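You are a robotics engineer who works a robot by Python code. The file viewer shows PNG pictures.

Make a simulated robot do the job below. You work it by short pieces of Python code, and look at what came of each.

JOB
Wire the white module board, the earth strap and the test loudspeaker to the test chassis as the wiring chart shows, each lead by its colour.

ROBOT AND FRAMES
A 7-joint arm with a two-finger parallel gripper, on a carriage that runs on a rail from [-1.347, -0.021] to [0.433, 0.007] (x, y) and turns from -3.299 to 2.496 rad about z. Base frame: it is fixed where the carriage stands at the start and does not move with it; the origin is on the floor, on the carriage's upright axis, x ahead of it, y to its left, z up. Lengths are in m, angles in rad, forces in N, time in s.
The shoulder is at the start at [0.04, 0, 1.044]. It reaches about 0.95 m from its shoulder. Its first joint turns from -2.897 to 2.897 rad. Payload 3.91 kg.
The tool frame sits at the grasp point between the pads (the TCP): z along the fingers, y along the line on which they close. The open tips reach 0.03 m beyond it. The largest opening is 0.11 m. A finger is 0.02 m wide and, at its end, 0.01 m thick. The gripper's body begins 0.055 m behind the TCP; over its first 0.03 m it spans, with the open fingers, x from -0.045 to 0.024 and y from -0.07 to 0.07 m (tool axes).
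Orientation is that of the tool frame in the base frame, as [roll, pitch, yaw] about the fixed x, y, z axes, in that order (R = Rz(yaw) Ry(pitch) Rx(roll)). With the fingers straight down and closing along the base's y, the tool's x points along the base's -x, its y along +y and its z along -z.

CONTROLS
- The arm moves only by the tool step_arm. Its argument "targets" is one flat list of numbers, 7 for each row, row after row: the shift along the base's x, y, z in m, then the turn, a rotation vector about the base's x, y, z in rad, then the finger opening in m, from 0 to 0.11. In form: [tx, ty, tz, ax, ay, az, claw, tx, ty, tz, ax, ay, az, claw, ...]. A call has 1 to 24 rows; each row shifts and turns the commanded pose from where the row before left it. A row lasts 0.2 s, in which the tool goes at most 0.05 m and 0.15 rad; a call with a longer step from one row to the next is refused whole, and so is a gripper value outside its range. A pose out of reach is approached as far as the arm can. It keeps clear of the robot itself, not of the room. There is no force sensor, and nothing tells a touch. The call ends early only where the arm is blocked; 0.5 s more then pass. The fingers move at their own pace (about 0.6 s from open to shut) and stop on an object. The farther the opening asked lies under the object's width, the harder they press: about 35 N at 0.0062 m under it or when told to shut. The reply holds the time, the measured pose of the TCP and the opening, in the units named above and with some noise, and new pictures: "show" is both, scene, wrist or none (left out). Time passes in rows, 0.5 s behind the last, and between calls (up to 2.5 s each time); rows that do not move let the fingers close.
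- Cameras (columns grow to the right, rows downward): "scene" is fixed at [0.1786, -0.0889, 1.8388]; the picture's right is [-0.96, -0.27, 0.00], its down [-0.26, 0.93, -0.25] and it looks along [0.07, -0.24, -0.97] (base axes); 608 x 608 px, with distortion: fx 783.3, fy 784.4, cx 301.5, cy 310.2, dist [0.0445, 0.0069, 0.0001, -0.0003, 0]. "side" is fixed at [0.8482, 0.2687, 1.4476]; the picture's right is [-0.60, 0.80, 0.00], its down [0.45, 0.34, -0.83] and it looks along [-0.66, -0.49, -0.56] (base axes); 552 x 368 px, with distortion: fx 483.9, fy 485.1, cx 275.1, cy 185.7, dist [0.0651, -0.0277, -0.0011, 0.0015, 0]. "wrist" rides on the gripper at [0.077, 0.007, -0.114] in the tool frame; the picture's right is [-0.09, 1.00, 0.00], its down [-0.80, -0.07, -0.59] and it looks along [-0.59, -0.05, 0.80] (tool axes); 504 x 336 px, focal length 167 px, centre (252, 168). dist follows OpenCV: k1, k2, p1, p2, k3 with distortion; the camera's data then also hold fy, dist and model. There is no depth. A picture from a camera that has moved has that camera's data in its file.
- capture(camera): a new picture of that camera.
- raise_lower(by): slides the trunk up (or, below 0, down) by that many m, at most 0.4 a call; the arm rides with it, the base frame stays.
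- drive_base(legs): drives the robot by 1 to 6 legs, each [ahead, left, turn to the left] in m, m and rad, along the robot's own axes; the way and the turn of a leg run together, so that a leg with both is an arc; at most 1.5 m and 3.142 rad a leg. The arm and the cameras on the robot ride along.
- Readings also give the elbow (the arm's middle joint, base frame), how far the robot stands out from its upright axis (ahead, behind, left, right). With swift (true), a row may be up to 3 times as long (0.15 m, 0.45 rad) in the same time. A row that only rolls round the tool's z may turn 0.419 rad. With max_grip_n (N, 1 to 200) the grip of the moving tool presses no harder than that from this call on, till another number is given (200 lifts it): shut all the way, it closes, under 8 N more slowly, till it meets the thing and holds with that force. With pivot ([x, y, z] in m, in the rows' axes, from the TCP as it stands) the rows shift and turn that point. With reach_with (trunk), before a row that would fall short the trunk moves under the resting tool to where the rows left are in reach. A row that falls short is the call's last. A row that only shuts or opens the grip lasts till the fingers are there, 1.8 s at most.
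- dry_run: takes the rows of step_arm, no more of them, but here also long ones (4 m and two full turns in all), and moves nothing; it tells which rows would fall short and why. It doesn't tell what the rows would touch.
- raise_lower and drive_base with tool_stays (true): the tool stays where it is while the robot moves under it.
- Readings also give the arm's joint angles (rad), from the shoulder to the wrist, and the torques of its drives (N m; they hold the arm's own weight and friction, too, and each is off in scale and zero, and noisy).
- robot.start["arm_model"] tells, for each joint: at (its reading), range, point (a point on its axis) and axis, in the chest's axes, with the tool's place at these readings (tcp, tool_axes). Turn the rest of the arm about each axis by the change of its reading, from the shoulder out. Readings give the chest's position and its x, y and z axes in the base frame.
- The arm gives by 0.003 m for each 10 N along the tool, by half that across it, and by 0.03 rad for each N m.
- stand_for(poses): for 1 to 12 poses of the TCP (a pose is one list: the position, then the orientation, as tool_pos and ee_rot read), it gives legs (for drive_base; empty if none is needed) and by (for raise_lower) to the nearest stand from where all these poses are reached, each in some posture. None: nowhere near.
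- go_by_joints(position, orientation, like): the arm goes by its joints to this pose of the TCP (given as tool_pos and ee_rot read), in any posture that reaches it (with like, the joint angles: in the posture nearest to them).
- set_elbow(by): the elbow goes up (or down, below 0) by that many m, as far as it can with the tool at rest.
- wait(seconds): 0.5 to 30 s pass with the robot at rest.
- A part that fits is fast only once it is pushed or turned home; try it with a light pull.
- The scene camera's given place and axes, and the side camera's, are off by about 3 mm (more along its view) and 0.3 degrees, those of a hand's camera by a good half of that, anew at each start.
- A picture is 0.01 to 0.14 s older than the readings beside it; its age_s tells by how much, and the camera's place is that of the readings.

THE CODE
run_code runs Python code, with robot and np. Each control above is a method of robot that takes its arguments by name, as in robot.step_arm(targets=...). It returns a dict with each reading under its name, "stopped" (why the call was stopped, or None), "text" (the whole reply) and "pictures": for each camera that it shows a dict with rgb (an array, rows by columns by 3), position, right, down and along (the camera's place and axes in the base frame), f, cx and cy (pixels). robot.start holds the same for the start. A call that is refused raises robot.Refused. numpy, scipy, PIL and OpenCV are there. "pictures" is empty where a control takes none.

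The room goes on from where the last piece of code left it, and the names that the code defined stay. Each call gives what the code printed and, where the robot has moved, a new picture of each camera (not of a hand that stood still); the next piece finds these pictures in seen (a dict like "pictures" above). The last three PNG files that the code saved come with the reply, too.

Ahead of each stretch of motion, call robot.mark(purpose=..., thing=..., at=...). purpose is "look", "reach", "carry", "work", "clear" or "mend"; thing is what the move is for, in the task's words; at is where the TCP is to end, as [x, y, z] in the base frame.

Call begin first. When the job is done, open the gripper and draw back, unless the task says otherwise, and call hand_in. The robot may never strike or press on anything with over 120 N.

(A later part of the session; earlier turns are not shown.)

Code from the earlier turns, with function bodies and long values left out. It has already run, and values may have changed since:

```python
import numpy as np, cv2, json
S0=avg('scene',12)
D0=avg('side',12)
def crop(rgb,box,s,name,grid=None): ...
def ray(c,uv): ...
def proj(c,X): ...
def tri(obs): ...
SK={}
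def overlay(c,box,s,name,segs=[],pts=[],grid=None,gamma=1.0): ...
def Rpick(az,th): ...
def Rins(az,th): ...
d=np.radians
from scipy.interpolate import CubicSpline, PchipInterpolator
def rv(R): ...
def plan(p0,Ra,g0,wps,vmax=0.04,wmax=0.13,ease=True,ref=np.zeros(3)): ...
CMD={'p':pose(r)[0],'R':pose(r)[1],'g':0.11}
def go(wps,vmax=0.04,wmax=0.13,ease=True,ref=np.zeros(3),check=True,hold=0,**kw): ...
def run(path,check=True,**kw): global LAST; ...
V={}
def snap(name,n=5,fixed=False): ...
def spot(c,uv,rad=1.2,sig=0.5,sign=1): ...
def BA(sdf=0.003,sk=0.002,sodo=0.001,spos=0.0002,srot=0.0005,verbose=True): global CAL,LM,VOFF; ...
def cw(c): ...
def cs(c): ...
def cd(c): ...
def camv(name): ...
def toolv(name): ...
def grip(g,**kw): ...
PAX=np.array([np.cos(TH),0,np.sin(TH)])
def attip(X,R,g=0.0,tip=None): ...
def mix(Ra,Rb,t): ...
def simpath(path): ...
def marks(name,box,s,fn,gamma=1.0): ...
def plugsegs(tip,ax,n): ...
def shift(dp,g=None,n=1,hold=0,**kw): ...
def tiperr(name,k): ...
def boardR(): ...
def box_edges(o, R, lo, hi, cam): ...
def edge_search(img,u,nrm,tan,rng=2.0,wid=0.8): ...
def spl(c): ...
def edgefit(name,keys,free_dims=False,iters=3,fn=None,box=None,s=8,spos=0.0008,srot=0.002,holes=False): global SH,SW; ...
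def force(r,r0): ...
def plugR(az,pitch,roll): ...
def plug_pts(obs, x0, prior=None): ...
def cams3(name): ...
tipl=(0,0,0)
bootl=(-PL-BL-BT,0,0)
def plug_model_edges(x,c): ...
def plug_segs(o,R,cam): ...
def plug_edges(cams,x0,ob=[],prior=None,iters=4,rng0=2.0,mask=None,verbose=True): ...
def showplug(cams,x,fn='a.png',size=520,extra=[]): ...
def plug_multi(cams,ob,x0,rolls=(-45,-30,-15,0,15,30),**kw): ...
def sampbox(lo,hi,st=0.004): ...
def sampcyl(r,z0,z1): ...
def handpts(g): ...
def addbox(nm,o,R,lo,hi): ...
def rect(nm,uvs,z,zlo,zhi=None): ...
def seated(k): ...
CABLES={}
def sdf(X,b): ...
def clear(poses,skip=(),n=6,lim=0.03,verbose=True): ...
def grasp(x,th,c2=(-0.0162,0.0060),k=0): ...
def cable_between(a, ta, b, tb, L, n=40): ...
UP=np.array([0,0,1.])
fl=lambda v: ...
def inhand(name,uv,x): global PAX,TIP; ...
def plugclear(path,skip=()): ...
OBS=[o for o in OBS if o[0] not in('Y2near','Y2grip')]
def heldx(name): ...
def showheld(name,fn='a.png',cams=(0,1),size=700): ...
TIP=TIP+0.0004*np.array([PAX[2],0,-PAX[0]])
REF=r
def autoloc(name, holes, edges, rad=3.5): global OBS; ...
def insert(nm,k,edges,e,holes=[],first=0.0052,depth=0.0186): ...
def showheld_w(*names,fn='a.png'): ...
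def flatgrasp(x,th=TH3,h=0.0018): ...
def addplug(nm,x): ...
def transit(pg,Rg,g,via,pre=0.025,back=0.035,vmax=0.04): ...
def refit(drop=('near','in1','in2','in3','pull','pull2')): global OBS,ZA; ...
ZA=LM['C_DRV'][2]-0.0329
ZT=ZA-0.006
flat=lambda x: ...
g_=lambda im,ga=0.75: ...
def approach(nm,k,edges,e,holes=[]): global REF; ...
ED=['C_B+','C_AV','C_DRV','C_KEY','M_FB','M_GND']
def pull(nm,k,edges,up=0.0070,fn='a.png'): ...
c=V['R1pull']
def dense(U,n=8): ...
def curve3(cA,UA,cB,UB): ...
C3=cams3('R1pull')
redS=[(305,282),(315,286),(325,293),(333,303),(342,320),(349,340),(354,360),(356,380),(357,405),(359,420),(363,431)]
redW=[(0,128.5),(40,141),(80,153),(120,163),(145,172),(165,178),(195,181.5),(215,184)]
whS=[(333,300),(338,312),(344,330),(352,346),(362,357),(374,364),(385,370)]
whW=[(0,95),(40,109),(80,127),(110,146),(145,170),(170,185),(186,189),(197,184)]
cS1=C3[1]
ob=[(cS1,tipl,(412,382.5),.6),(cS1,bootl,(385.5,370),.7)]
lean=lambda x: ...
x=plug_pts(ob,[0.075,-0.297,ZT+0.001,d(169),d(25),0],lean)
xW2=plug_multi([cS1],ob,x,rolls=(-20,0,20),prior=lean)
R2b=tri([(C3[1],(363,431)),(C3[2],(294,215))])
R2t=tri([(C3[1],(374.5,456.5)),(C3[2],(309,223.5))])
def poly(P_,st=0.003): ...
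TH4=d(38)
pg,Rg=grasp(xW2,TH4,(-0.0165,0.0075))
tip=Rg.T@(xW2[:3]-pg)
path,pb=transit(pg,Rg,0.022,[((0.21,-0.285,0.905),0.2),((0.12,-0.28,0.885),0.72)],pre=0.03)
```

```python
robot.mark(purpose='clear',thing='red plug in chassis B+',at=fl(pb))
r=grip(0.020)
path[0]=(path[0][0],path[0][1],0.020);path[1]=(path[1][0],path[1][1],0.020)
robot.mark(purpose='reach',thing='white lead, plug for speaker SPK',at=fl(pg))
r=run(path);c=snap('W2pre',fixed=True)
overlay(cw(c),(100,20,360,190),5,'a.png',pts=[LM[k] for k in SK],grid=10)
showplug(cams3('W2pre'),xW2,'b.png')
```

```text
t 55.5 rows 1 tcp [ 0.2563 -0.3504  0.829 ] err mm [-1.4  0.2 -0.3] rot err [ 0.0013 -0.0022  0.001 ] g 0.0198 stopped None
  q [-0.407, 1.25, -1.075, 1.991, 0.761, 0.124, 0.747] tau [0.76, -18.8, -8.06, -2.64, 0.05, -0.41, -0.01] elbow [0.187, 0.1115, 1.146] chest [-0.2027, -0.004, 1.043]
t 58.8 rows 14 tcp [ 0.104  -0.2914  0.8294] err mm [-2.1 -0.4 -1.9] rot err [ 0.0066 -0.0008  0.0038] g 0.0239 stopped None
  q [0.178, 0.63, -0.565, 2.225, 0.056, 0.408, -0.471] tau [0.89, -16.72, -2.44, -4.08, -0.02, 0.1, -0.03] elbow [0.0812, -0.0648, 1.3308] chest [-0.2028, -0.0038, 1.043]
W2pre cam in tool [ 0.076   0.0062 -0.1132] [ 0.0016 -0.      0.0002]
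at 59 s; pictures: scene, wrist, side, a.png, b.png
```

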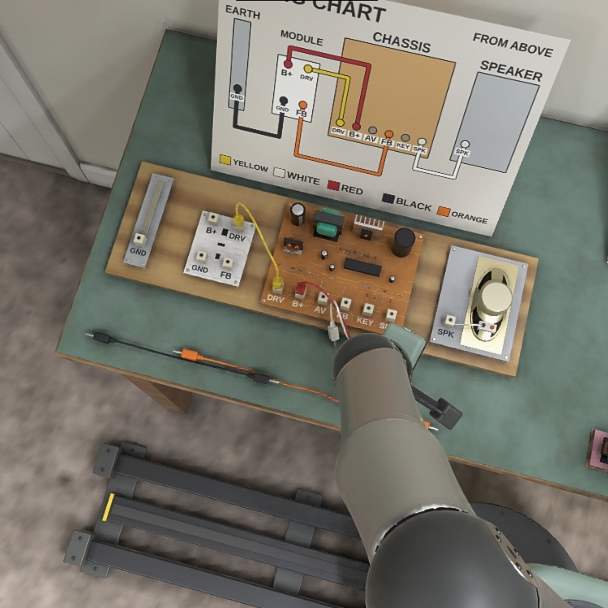

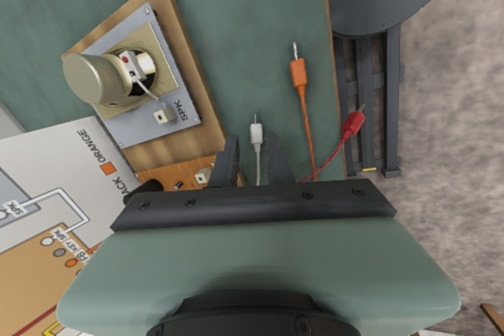

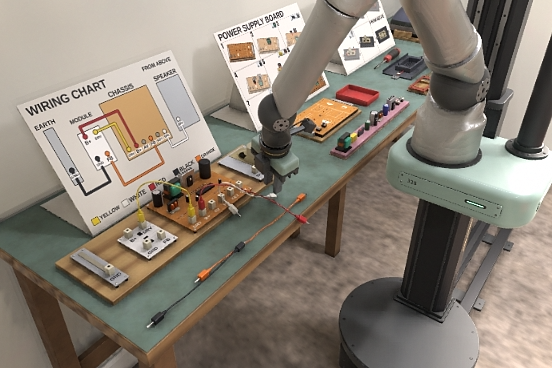

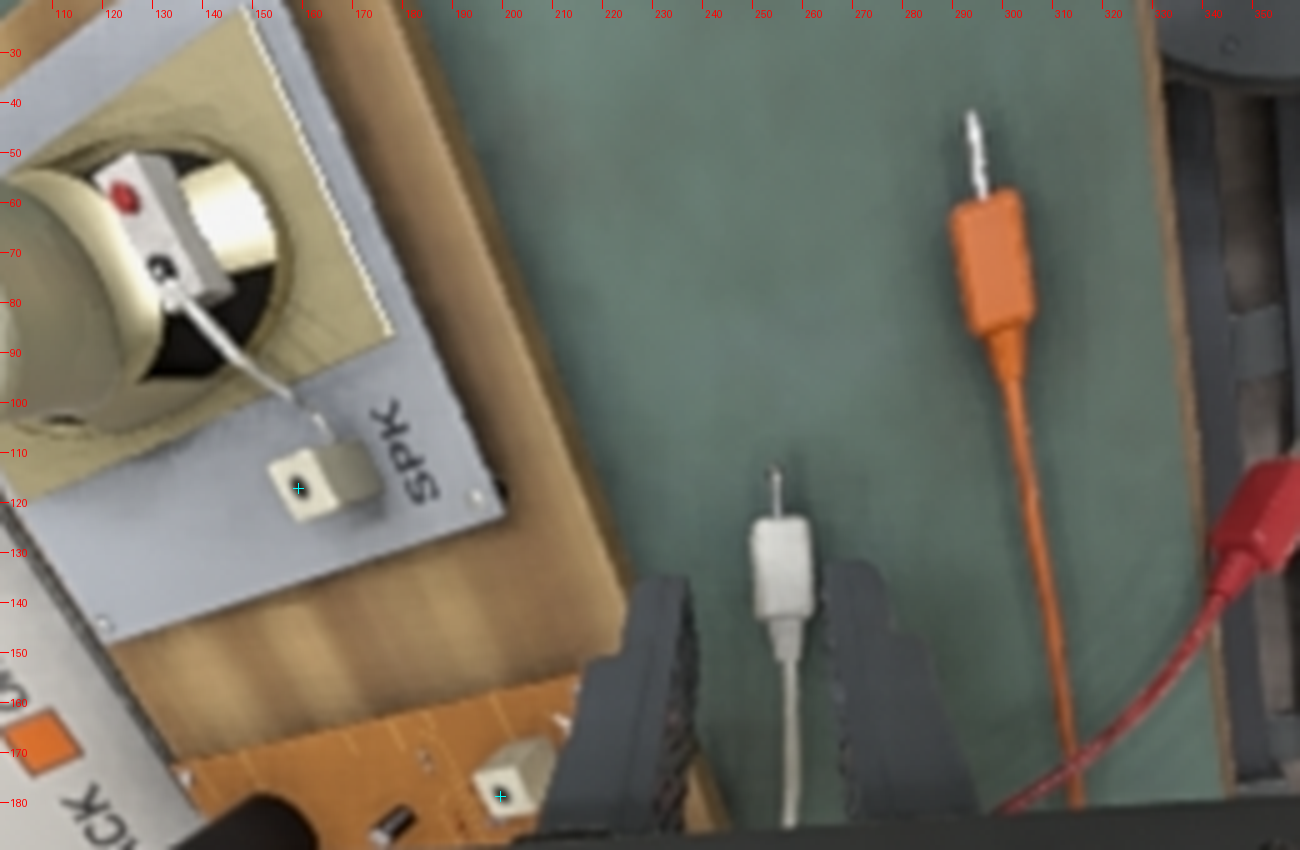

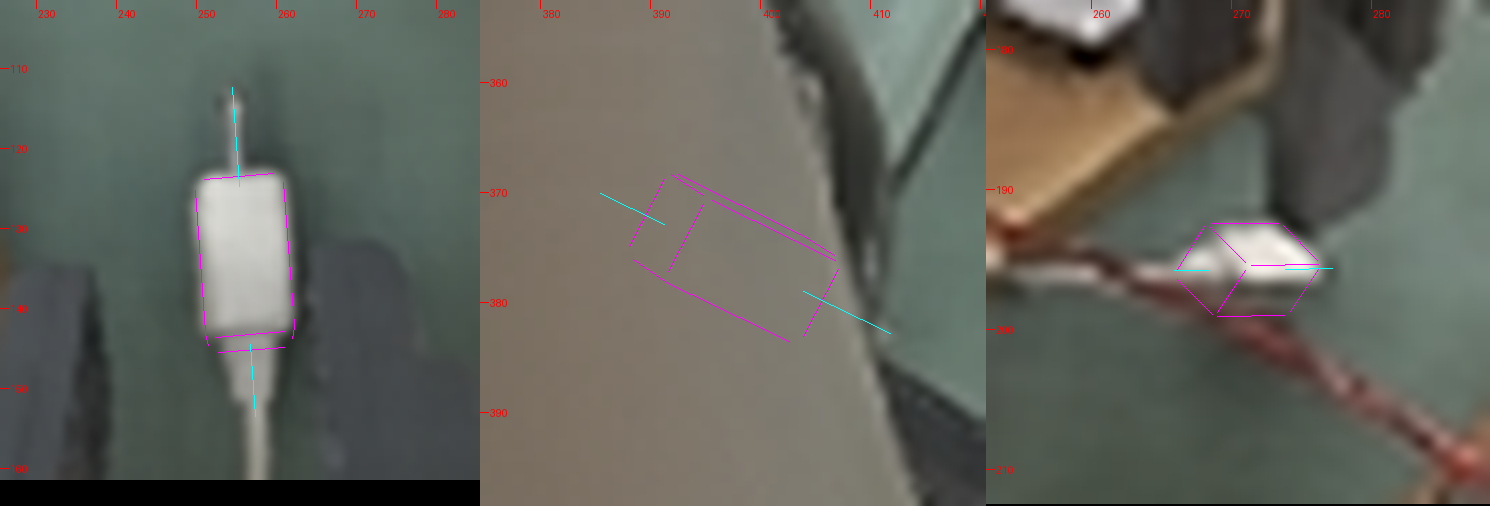

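```python
autoloc('W2pre',['S_SPK','C_SPK'],[]);refit();edgefit('W2pre',['S_SPK'],holes=True)
for nm in V:
    if 'cmd' in V[nm] and nm in VOFF and nm.endswith(('pre','pre2','down','hov','near','mid')):
        p,R=toolv(nm);print(nm,((p-V[nm]['cmd'][0])*1e3).round(1),(rv(R@V[nm]['cmd'][1].T)*1e3).round(1))
Ca=[camv('W2pre'),cs(V['R1pull']['scene']),cd(V['W2pre']['side'])]
ob=[(Ca[0],tipl,(254.7,112.3),.6),(Ca[0],bootl,(257.4,151.5),.8),(Ca[1],tipl,(412,382.5),.6),(Ca[1],bootl,(385.5,370),.7)]
xW2,_=plug_edges(Ca,xW2,ob,prior=lean);showplug(Ca,xW2,'b.png')
```

```text
W2pre offset [-0.3  0.2 -0.1  0.5  0.4 -0.5] rms px 0.07 2
moved [-0.0001 -0.0001 -0.0001] cal [ 0.   0.6  0.9 -0.2 -2.1 -0.4  1.2  0.2] ZS 0.7984 tips z 0.7652 pitch 0.03218 worst (np.float64(0.69), 'drive')
W2pre edges 23 med|r| 0.14 offset [-0.4  0.2  0.   0.3  0.5  0.7] dims [12.09 17.61]
Y2pre [-0.1  0.7 -1.4] [ 6.4  2.8 -0. ]
Y2pre2 [-0.6 -0.7  0.8] [ 3.5  4.1 -0.5]
Y2down [-0.8 -1.2 -0.2] [ 4.1 -2.6 -5.6]
Y2hov [-0.  -0.3 -1.5] [-1.  -0.4  5.8]
Y1pre [-0.4 -1.8  1.7] [-2.9 -3.1  1.9]
Y1down [-0.2 -0.8 -0.6] [-3.2 -1.2 -0.2]
Y1hov [-1.  -0.3 -0.5] [1.5 5.6 3.5]
Y1near [-1.7 -0.3 -0.8] [-0.5  0.1  7.4]
R1pre [-2.1 -1.4  1. ] [-3.2  1.  -5.8]
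R1down [-1.4 -0.7 -0.6] [-3.1  1.4 -2.3]
R1hov [-0.3  0.3 -1.2] [ 0.3 -1.8 -2. ]
R1near [-0.2  0.1 -0.7] [-0.9 -0.9 -1.5]
W2pre [-1.4 -1.5 -2.5] [6.1 0.3 4.3]
edge fit tip [ 0.076  -0.299   0.7606] az,pitch,roll [175.3  28.2  15.4] n 66 score 41.8 sd [0.3 0.3 0.5] [0.8 1.4 1.3]
at 59 s; pictures: b.png
```

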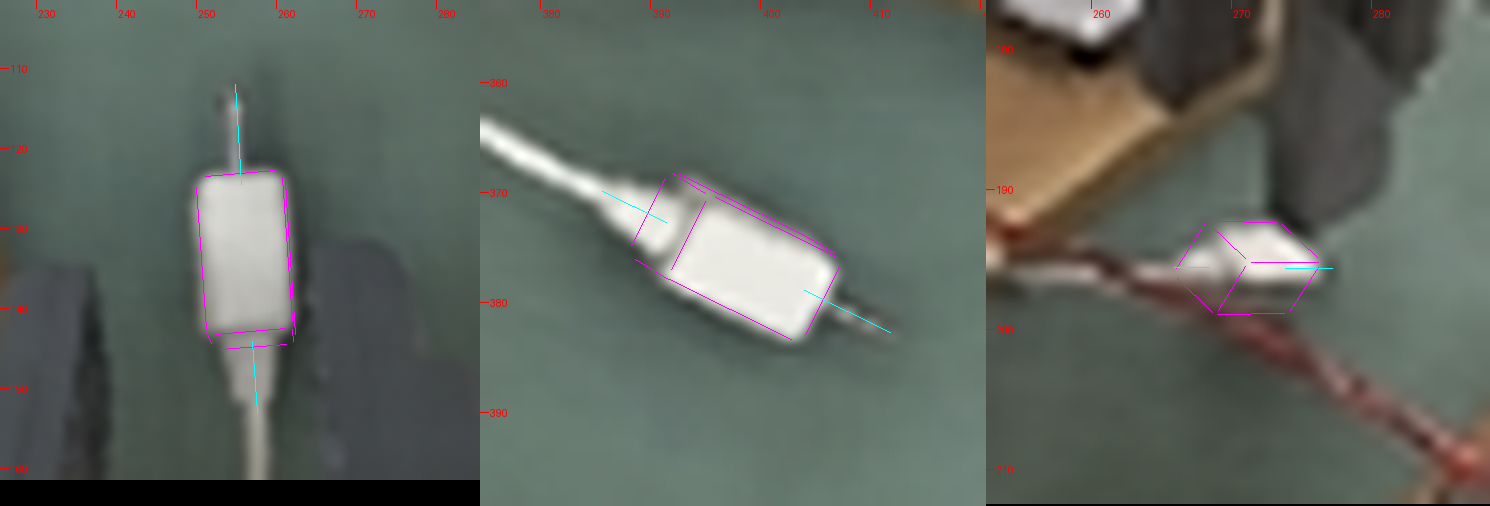

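```python
BIAS=np.array([0.0008,0.0007,0.0005])
def descend(nm,x,pg,Rg,g,holes,edges,tol=0.0018):
    clear([(pg,Rg,g)])
    go([(pg+BIAS,Rg,g)],vmax=0.012);snap(nm+'down');autoloc(nm+'down',holes,edges);e=toolv(nm+'down')[0]-pg;print('tool err mm',(e*1e3).round(1))
    if np.linalg.norm(e)>tol: showplug([camv(nm+'down')],x,size=700);return False
    grip(0.0);snap(nm+'grip',fixed=True);autoloc(nm+'grip',holes,edges);showplug([camv(nm+'down'),camv(nm+'grip')],x,size=700);return True
pg,Rg=grasp(xW2,TH4,(-0.0166,0.007))
descend('W2',xW2,pg,Rg,0.022,['S_SPK'],['S_SPK'])
```

```text
clear mm: f+/table 7.3@0, f+/white 11.6@0, f-/white 12.3@0, f-/table 14.8@0, f-/wood 19.4@0, box/red 27.5@0
t 60.1 rows 4 tcp [ 0.1023 -0.2946  0.8019] err mm [-1.7 -0.6 -0.3] rot err [ 0.0008 -0.     -0.003 ] g 0.0223 stopped None
  q [0.255, 0.689, -0.496, 2.215, 0.086, 0.346, -0.504] tau [0.95, -17.72, -2.6, -4.36, -0.09, 0.21, 0.03] elbow [0.0937, -0.0877, 1.317] chest [-0.2028, -0.004, 1.043]
W2down cam in tool [ 0.0758  0.0076 -0.1135] [ 0.0003  0.0015 -0.0006]
W2down offset [-0.5  0.1 -0.3 -0.   0.7  0.2] rms px 0.02 1
W2down edges 27 med|r| 0.11 offset [-0.9  0.3 -0.3  0.5  1.   0.1] dims [12.46 17.44]
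tool err mm [ 0.  -0.  -0.2]
t 60.7 rows 1 tcp [ 0.1023 -0.2946  0.8019] err mm [-1.7 -0.6 -0.3] rot err [ 0.0008 -0.     -0.003 ] g 0.0112 stopped None
  q [0.255, 0.689, -0.496, 2.215, 0.086, 0.344, -0.504] tau [1.09, -16.88, -1.72, -4.14, -0.04, 0.25, -0.05] elbow [0.0937, -0.0877, 1.317] chest [-0.2028, -0.004, 1.043]
W2grip cam in tool [ 0.0759  0.0075 -0.1135] [ 0.0004  0.0013 -0.0005]
W2grip offset [-0.5  0.1 -0.3  0.1  0.7  0.2] rms px 0.02 1
W2grip edges 29 med|r| 0.11 offset [-0.9  0.5 -0.2  0.6  0.9  0.3] dims [12.48 17.39]
at 61 s; pictures: scene, wrist, side, a.png
```

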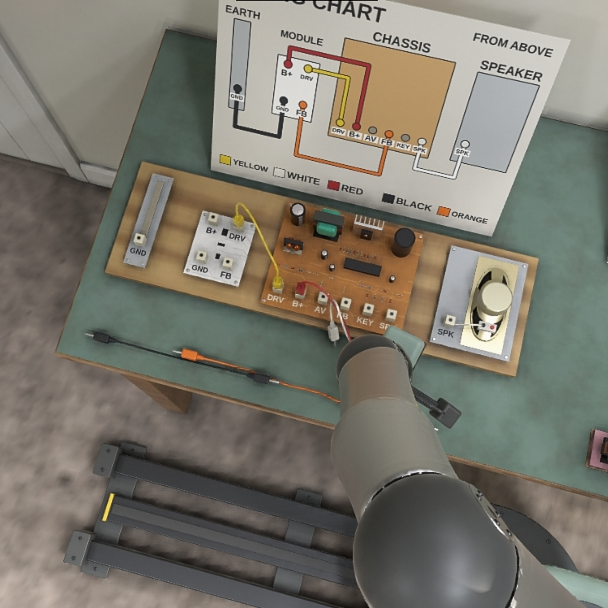

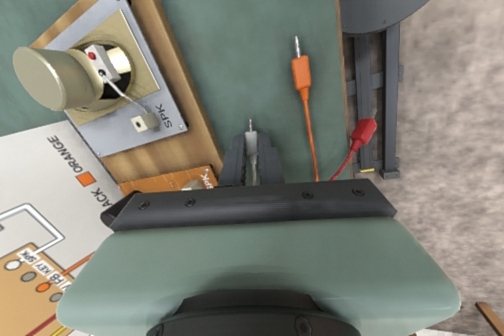

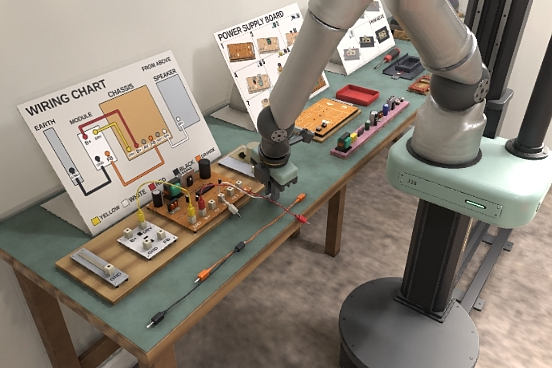

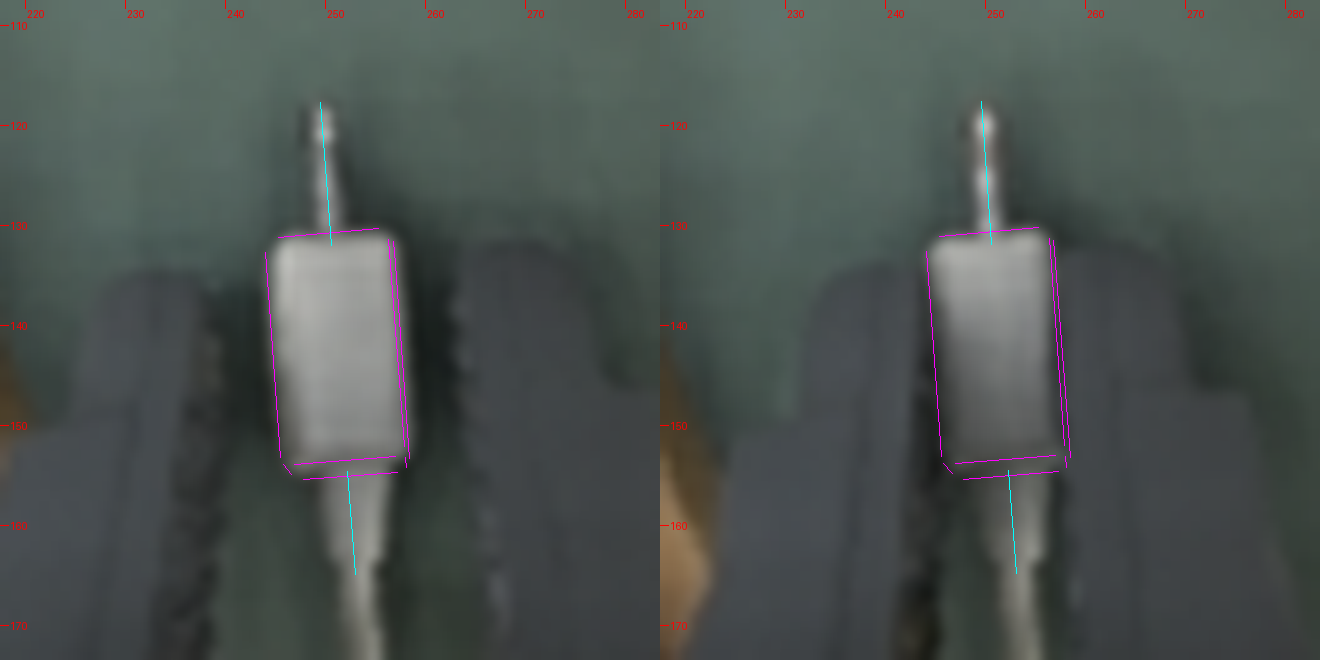

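```python
th=inhand('W2grip',(249.7,117.8),xW2)
Ra=CMD['R'];t0=CMD['p']+Ra@TIP;Rb2=Rpick(d(172),th-d(14))
wps=[attip(t0+[-0.018,0,0.016],mix(Ra,Rb2,0.2)),attip((-0.06,-0.295,0.797),Rb2)]
path=plan(CMD['p'],CMD['R'],0,wps,ref=TIP,vmax=0.02);print(len(path));simpath(path);clear(path[1:],skip=('white','red'));plugclear(path[1:])
robot.mark(purpose='carry',thing='white plug: draw the white lead off the red lead, then to speaker SPK',at=fl(path[-1][0]))
r=run(path);c=snap('W2mid',fixed=True)
crop(g_(c['scene']['rgb'],0.85),(280,260,540,480),4,'a.png',10);crop(g_(c['side']['rgb'],0.85),(185,150,335,250),8,'b.png',10)
```

```text
TIP [ 0.0187 -0.      0.0456] theta 38.1 c2 along -0.0164 up 0.0069
9
sim end q [ 0.5   0.61 -0.51  2.28 -0.04  0.61 -0.8 ] max step 0.06 min|q6| 0.39 err 0.0
  clear mm: f+/table 24.7@0, f-/table 28.6@0
  plug clear [(np.float64(17.1), 'table', 0), (np.float64(22.5), 'table', 1), (np.float64(27.1), 'table', 2), (np.float64(30.8), 'table', 3)]
t 62.9 rows 9 tcp [-0.0262 -0.2983  0.8304] err mm [-1.5  1.6 -0.5] rot err [ 0.0053  0.0008 -0.0033] g 0.0111 stopped None
  q [0.489, 0.62, -0.524, 2.278, -0.017, 0.609, -0.813] tau [0.64, -16.24, -2.16, -3.6, -0.3, 0.51, -0.01] elbow [0.0447, -0.1354, 1.3327] chest [-0.2021, -0.0041, 1.0441]
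W2mid cam in tool [ 0.0758  0.0073 -0.1148] [ 0.0014 -0.0008  0.0001]
at 64 s; pictures: scene, wrist, side, a.png, b.png
```

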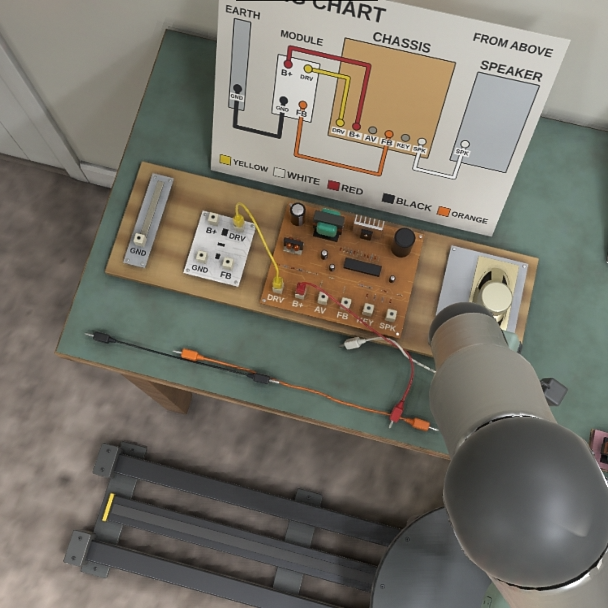

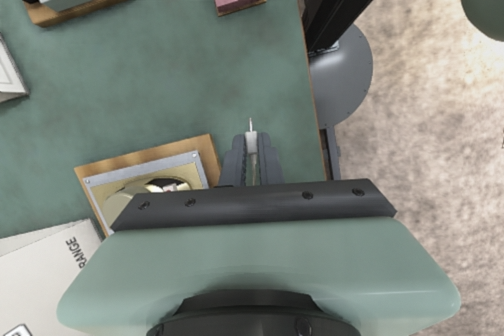

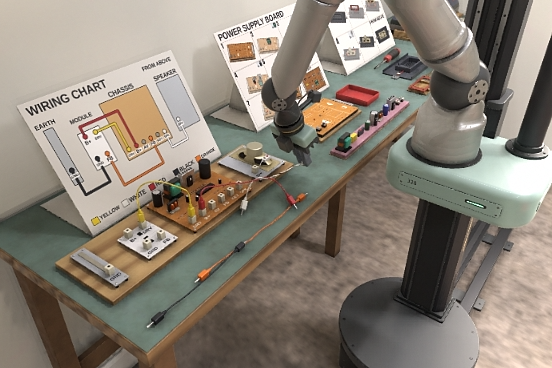

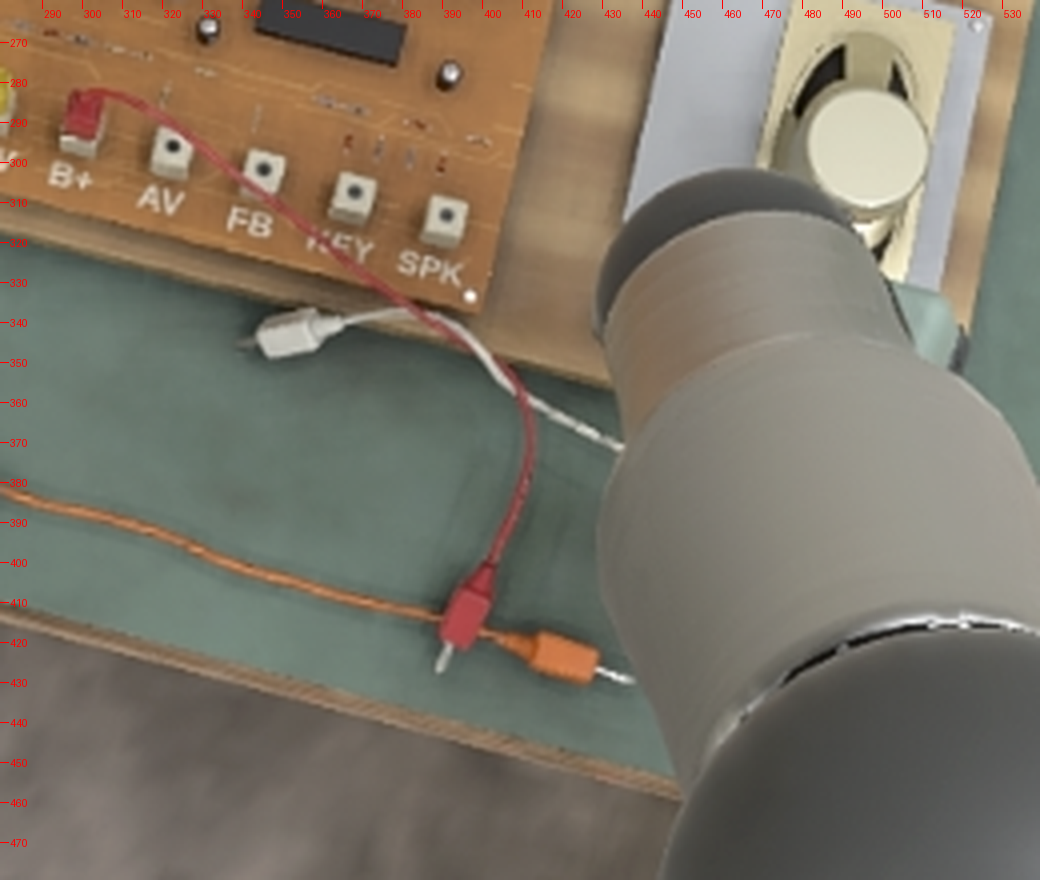

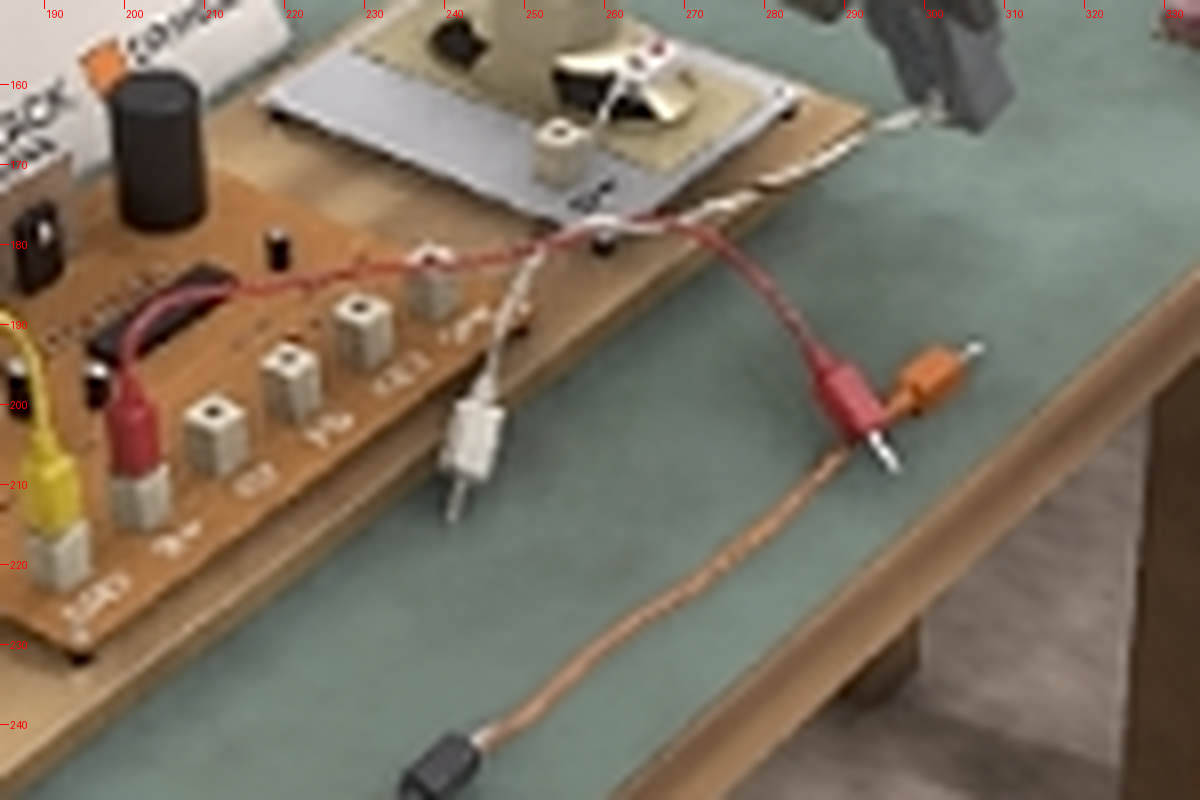

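```python
cW=camv('W2pre');cS=cs(S0)
wire=curve3(cW,[(164,105),(158,99),(147,91),(140,84),(134,78.5)],cS,[(452,324),(456,324.3),(470,324.3),(484,325)]);print(wire.round(3))
if len(wire)>2: CABLES['spkwire']=poly(wire)
Ri=Rins(d(82),th);Ra=CMD['R'];t0=CMD['p']+Ra@TIP;s=LM['S_SPK'];clear([attip(s-0.014*UP,Ri,0.02)],skip=('S_SPK','white','red'))
wps=[attip((0.0,-0.325,0.826),mix(Ra,Ri,0.55)),attip(s+[0.0008,0.0003,0.015],Ri)]
path=plan(CMD['p'],CMD['R'],0,wps,ref=TIP,vmax=0.03);print(len(path));simpath(path);clear(path[1:],skip=('white','red'));plugclear(path[1:])
robot.mark(purpose='carry',thing='white plug to speaker SPK',at=fl(attip(s-0.014*UP,Ri)[0]))
r=run(path)
if r:
    c=snap('W2hov',fixed=True);overlay(cw(c),(130,20,480,190),4,'b.png',pts=[LM[k] for k in SK],grid=10)
```

```text
[[ 0.04  -0.389  0.786]
 [ 0.033 -0.39   0.789]
 [ 0.024 -0.39   0.798]
 [ 0.017 -0.391  0.801]
 [ 0.012 -0.392  0.804]]
  clear mm: f-/spkwire 10.1@0, f-/magnet 16.8@0, f+/spk 19.7@0, f-/spk 19.7@0, f+/spkwire 24.8@0
17
sim end q [ 0.04  0.75 -0.72  2.46  0.87 -0.48  0.32] max step 0.09 min|q6| 0.04 err 0.0
  clear mm: f-/magnet 29.6@15
  plug clear [(np.float64(13.3), 'S_SPK', 15), (np.float64(14.9), 'S_SPK', 14), (np.float64(19.1), 'S_SPK', 13), (np.float64(28.3), 'S_SPK', 12)]
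t 67.5 rows 17 tcp [ 0.0537 -0.3655  0.8556] err mm [-0.6  0.  -0.6] rot err [-0.0033 -0.0018  0.0007] g 0.0111 stopped None
  q [0.051, 0.745, -0.702, 2.463, 0.885, -0.489, 0.3] tau [0.88, -14.44, -3.46, -2.33, 0.14, -0.8, -0.03] elbow [0.114, -0.0404, 1.3036] chest [-0.2021, -0.0042, 1.0439]
W2hov cam in tool [ 0.0765  0.0068 -0.1152] [0.0043 0.0004 0.0006]
at 67 s; pictures: scene, wrist, side, b.png
```

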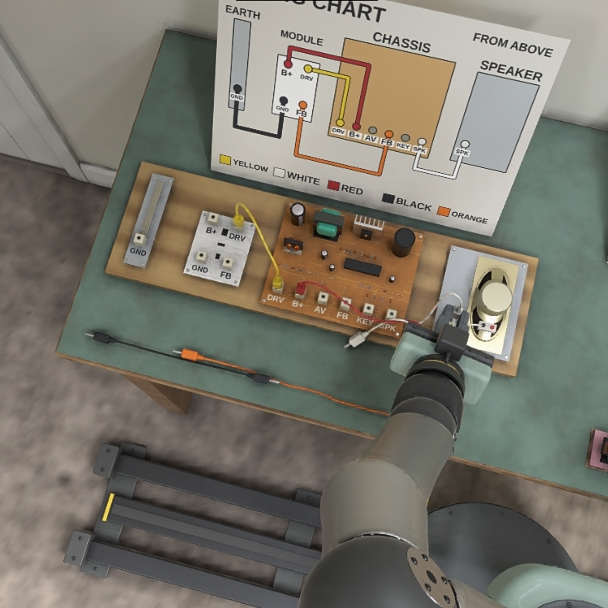

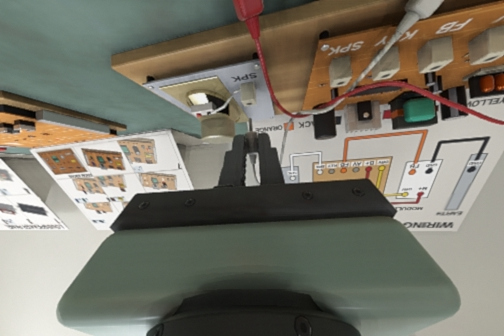

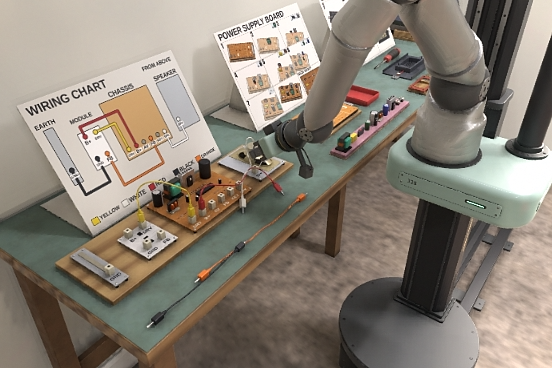

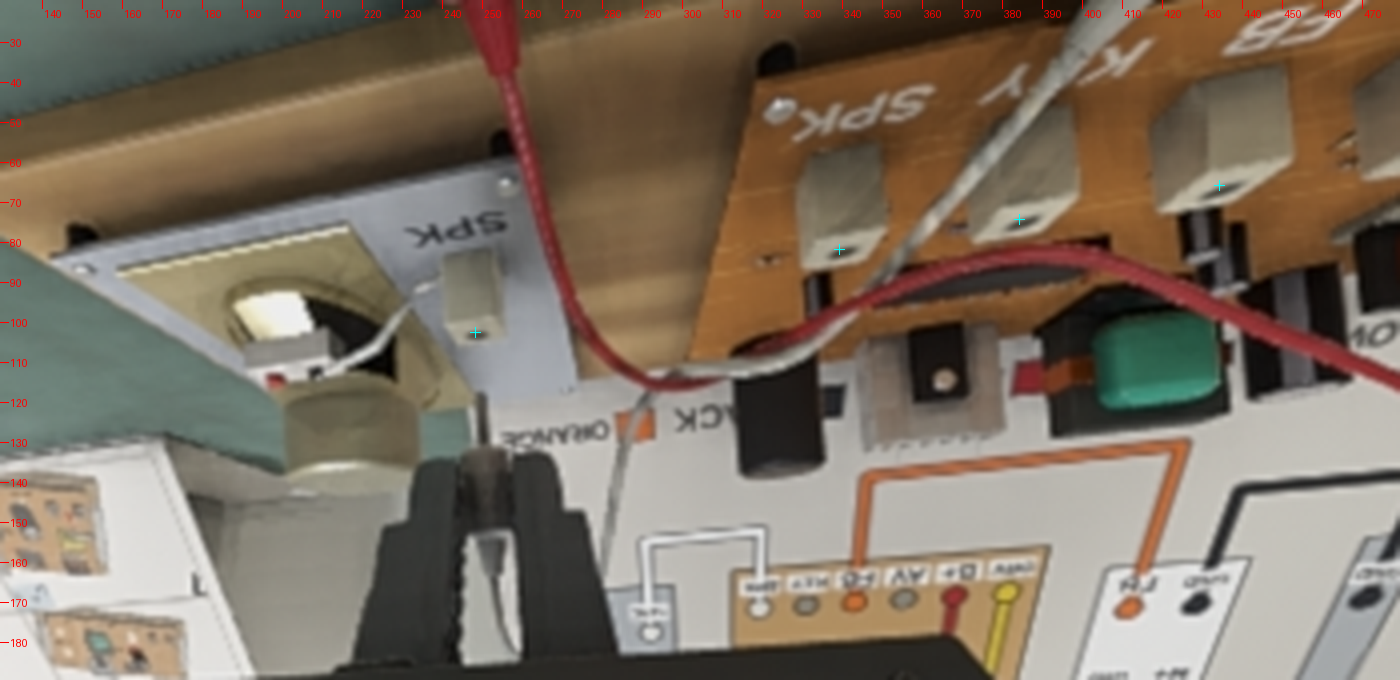

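```python
def holefit(name,keys,rad=1.5,g=0.6,sig=0.25):
    global OBS
    OBS=[o for o in OBS if o[0]!=name]
    for k in keys:
        u0=proj(camv(name),LM[k]);u=spot(V[name],u0,rad,g);OBS.append((name,k,u,sig));print(k,(u-u0).round(2),end=' ')
    print()
ED=['S_SPK','C_SPK','C_KEY','C_FB'];autoloc('W2hov',[],ED);tiperr('W2hov','S_SPK');holefit('W2hov',ED);edgefit('W2hov',ED,holes=True,fn='b.png',box=(225,30,460,125),s=6);e=tiperr('W2hov','S_SPK');showheld('W2hov',cams=(0,1,2),size=520)
```

```text
W2hov edges 136 med|r| 0.18 offset [-0.4  0.1  0.   0.6 -2.1  6. ] dims [12.46 16.99]
W2hov tip-socket mm [-0.09  0.96 15.59] axis [-0.0056 -0.0013 -1.    ]
S_SPK [0.06 1.02] C_SPK [-0.06  0.7 ] C_KEY [0.54 0.34] C_FB [0.62 0.1 ] 
W2hov edges 136 med|r| 0.19 offset [-0.5 -0.   0.   0.6 -2.   5.3] dims [12.45 17.03]
W2hov tip-socket mm [-0.1   0.94 15.45] axis [-0.0049 -0.0015 -1.    ]
at 67 s; pictures: b.png, a.png
```

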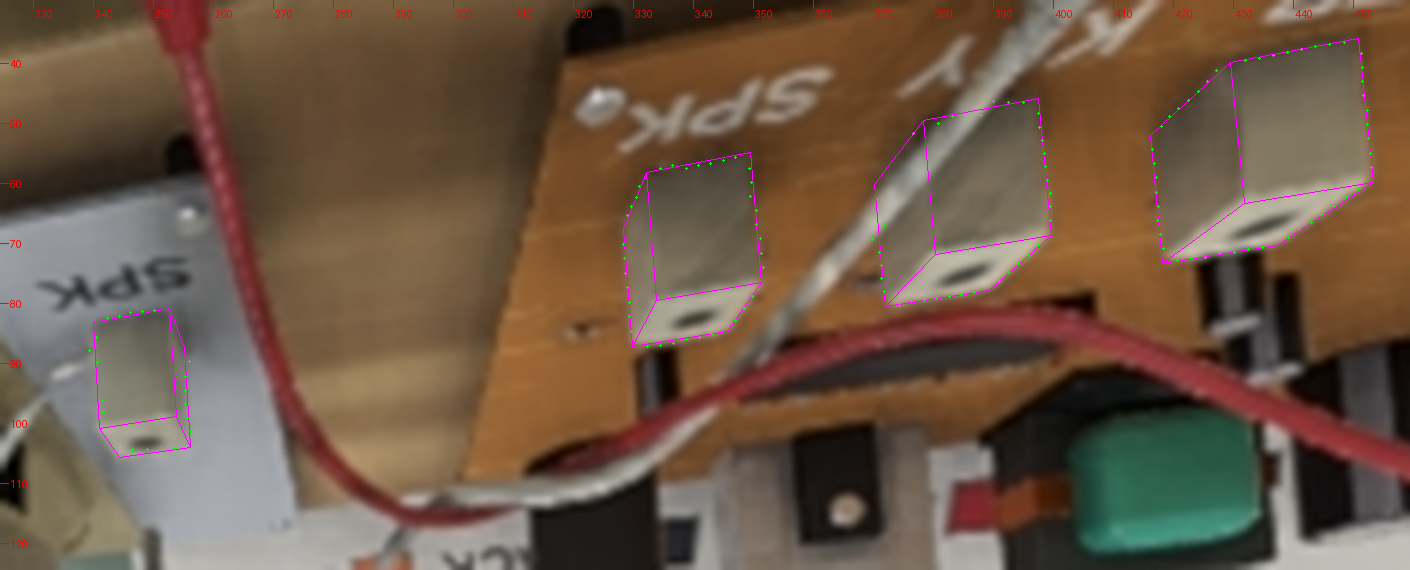

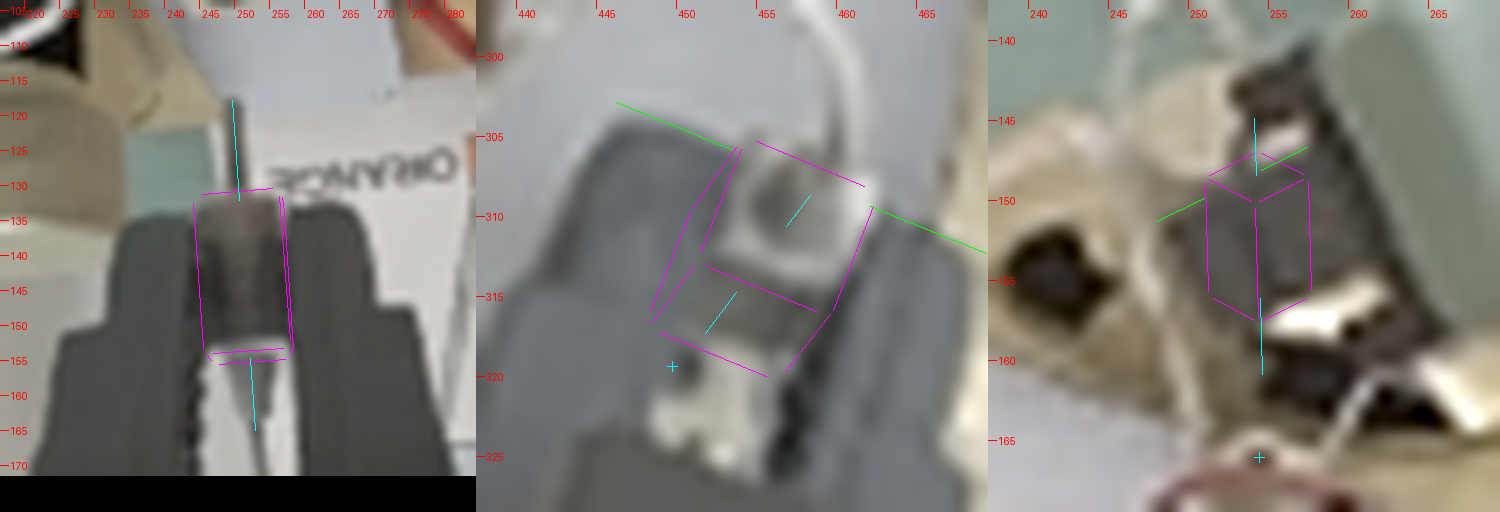

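```python
TIP=TIP-0.0006*np.array([PAX[2],0,-PAX[0]]);e=tiperr('W2hov','S_SPK')
THING='white plug into speaker SPK'
e=approach('W2','S_SPK',ED,e)
if np.linalg.norm(e[:2])<0.0012: insert('W2','S_SPK',ED[1:],e,depth=0.0192)
else: showheld('W2near')
```

```text
W2hov tip-socket mm [-0.18  0.35 15.45] axis [-0.0049 -0.0015 -1.    ]
t 68.4 rows 2 tcp [ 0.0528 -0.3645  0.842 ] err mm [-1.6  1.4 -1.3] rot err [-0.0031 -0.0006 -0.0009] g 0.0111 stopped None
  q [0.08, 0.78, -0.663, 2.456, 0.864, -0.513, 0.342] tau [1.83, -15.13, -3.03, -2.79, 0.08, -0.61, 0.03] elbow [0.1223, -0.0489, 1.2925] chest [-0.2022, -0.0042, 1.0439]
W2near cam in tool [ 0.0765  0.0083 -0.1139] [ 0.0021 -0.0005 -0.001 ]
W2near edges 137 med|r| 0.22 offset [-1.8  0.3  0.4  0.8 -3.3  2. ] dims [12.46 17.16]
W2near tip-socket mm [-0.45 -0.16  1.44] axis [-0.0029 -0.0031 -1.    ]
t 69.4 rows 3 tcp [ 0.0532 -0.3655  0.8376] err mm [-1.7  0.2  1. ] rot err [-0.0056  0.0036 -0.0058] g 0.0111 stopped None
  q [0.086, 0.801, -0.651, 2.447, 0.866, -0.522, 0.356] tau [0.32, -15.32, -2.13, -2.92, -0.09, -0.12, -0.04] elbow [0.1277, -0.0523, 1.2867] chest [-0.2023, -0.0041, 1.044]
force on the thing N [ 1.3  2.7 -0.2]
W2in1 cam in tool [ 0.078   0.0073 -0.1147] [ 0.0002 -0.002  -0.0017]
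W2in1 edges 114 med|r| 0.13 offset [-0.9 -0.1  0.6  0.1  0.4 -0.3] dims [12.49 17.01]
W2in1 tip-socket mm [-0.36  0.08 -3.79] axis [-0.0043 -0.0066 -1.    ]
t 70.6 rows 5 tcp [ 0.0536 -0.3642  0.8268] err mm [-1.3  1.5  4.2] rot err [-0.022   0.0015 -0.0011] g 0.0111 stopped None
  q [0.099, 0.836, -0.625, 2.442, 0.862, -0.555, 0.391] tau [0.34, -11.26, 1.53, -1.11, -0.56, 2.34, 0.06] elbow [0.136, -0.0525, 1.2776] chest [-0.2026, -0.0036, 1.0442]
force on the thing N [  0.6   3.1 -13.9]
W2in2 cam in tool [ 0.0765  0.0071 -0.1136] [ 0.0039 -0.0023  0.0013]
W2in2 edges 116 med|r| 0.19 offset [-0.6  0.2 -0.5  0.1 -0.4  0.7] dims [12.43 17.9 ]
W2in2 tip-socket mm [ -0.48   0.08 -13.27] axis [-0.0032 -0.0232 -0.9997]
at 71 s; pictures: scene, wrist, side, a.png
```

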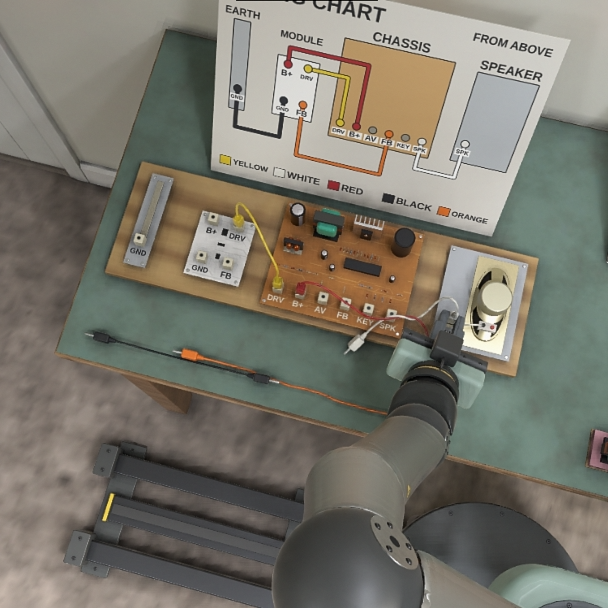

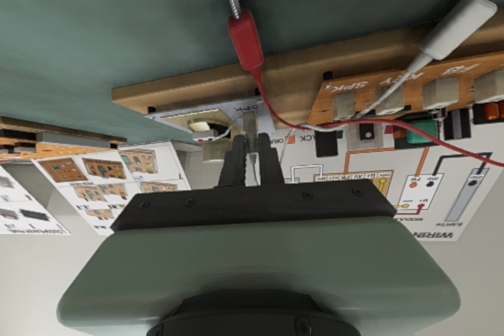

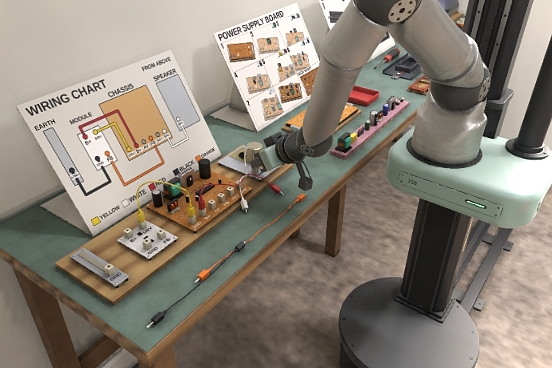

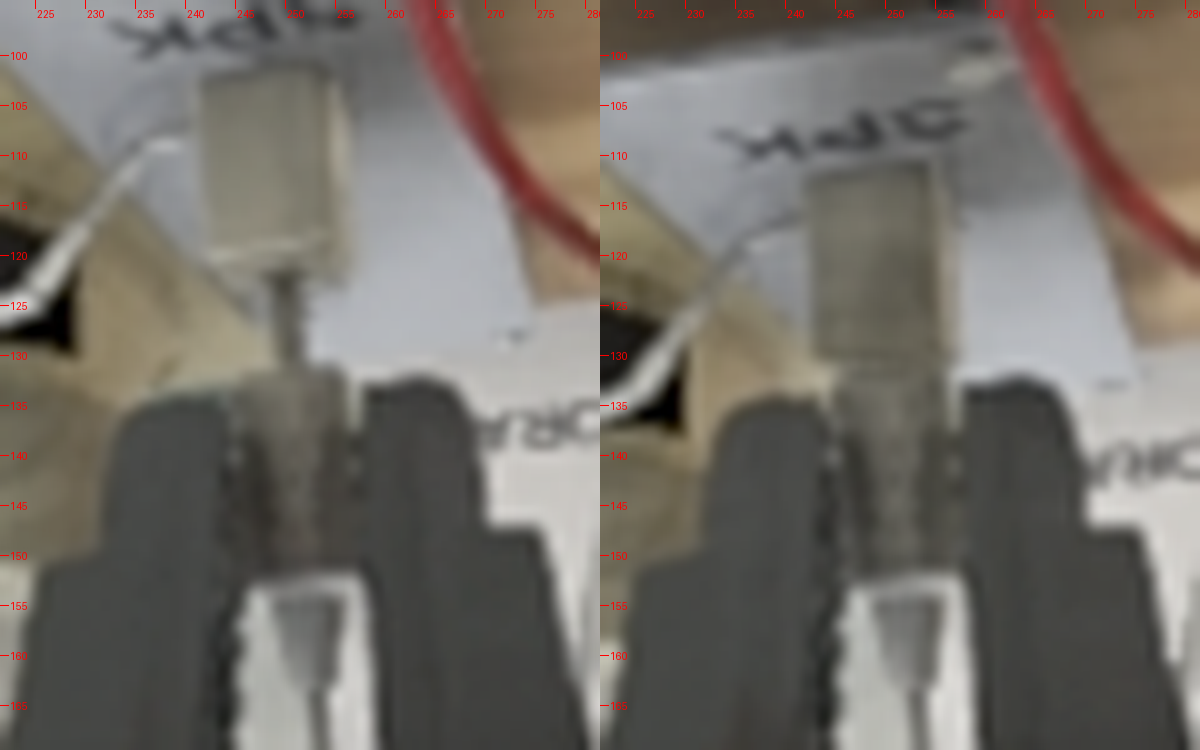

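```python
pull('W2','S_SPK',ED[1:],up=0.0072)
c=V['W2pull'];crop(g_(c['rgb'],0.8),(205,0,504,180),5,'b.png',10);crop(g_(c['side']['rgb'],0.85),(190,135,320,225),9,'c.png',10)
```

```text
t 71.7 rows 2 tcp [ 0.0536 -0.3646  0.8273] err mm [-1.3  1.1 -2.5] rot err [-0.0067  0.0026 -0.0022] g 0.0111 stopped None
  q [0.101, 0.824, -0.63, 2.442, 0.855, -0.536, 0.38] tau [-0.06, -17.37, -3.24, -3.11, -0.07, -0.86, -0.06] elbow [0.1341, -0.0567, 1.2816] chest [-0.2023, -0.005, 1.043]
force on the thing N [1.7 4.5 5.8]
W2pull cam in tool [ 0.0772  0.0074 -0.1138] [ 0.0026  0.0001 -0.0007]
W2pull edges 113 med|r| 0.25 offset [-1.1  1.  -0.   1.   0.  -0. ] dims [12.58 17.06]
W2pull tip-socket mm [ -0.49   0.44 -13.09] axis [-0.0041 -0.0063 -1.    ]
at 72 s; pictures: scene, wrist, side, a.png, b.png, c.png
```

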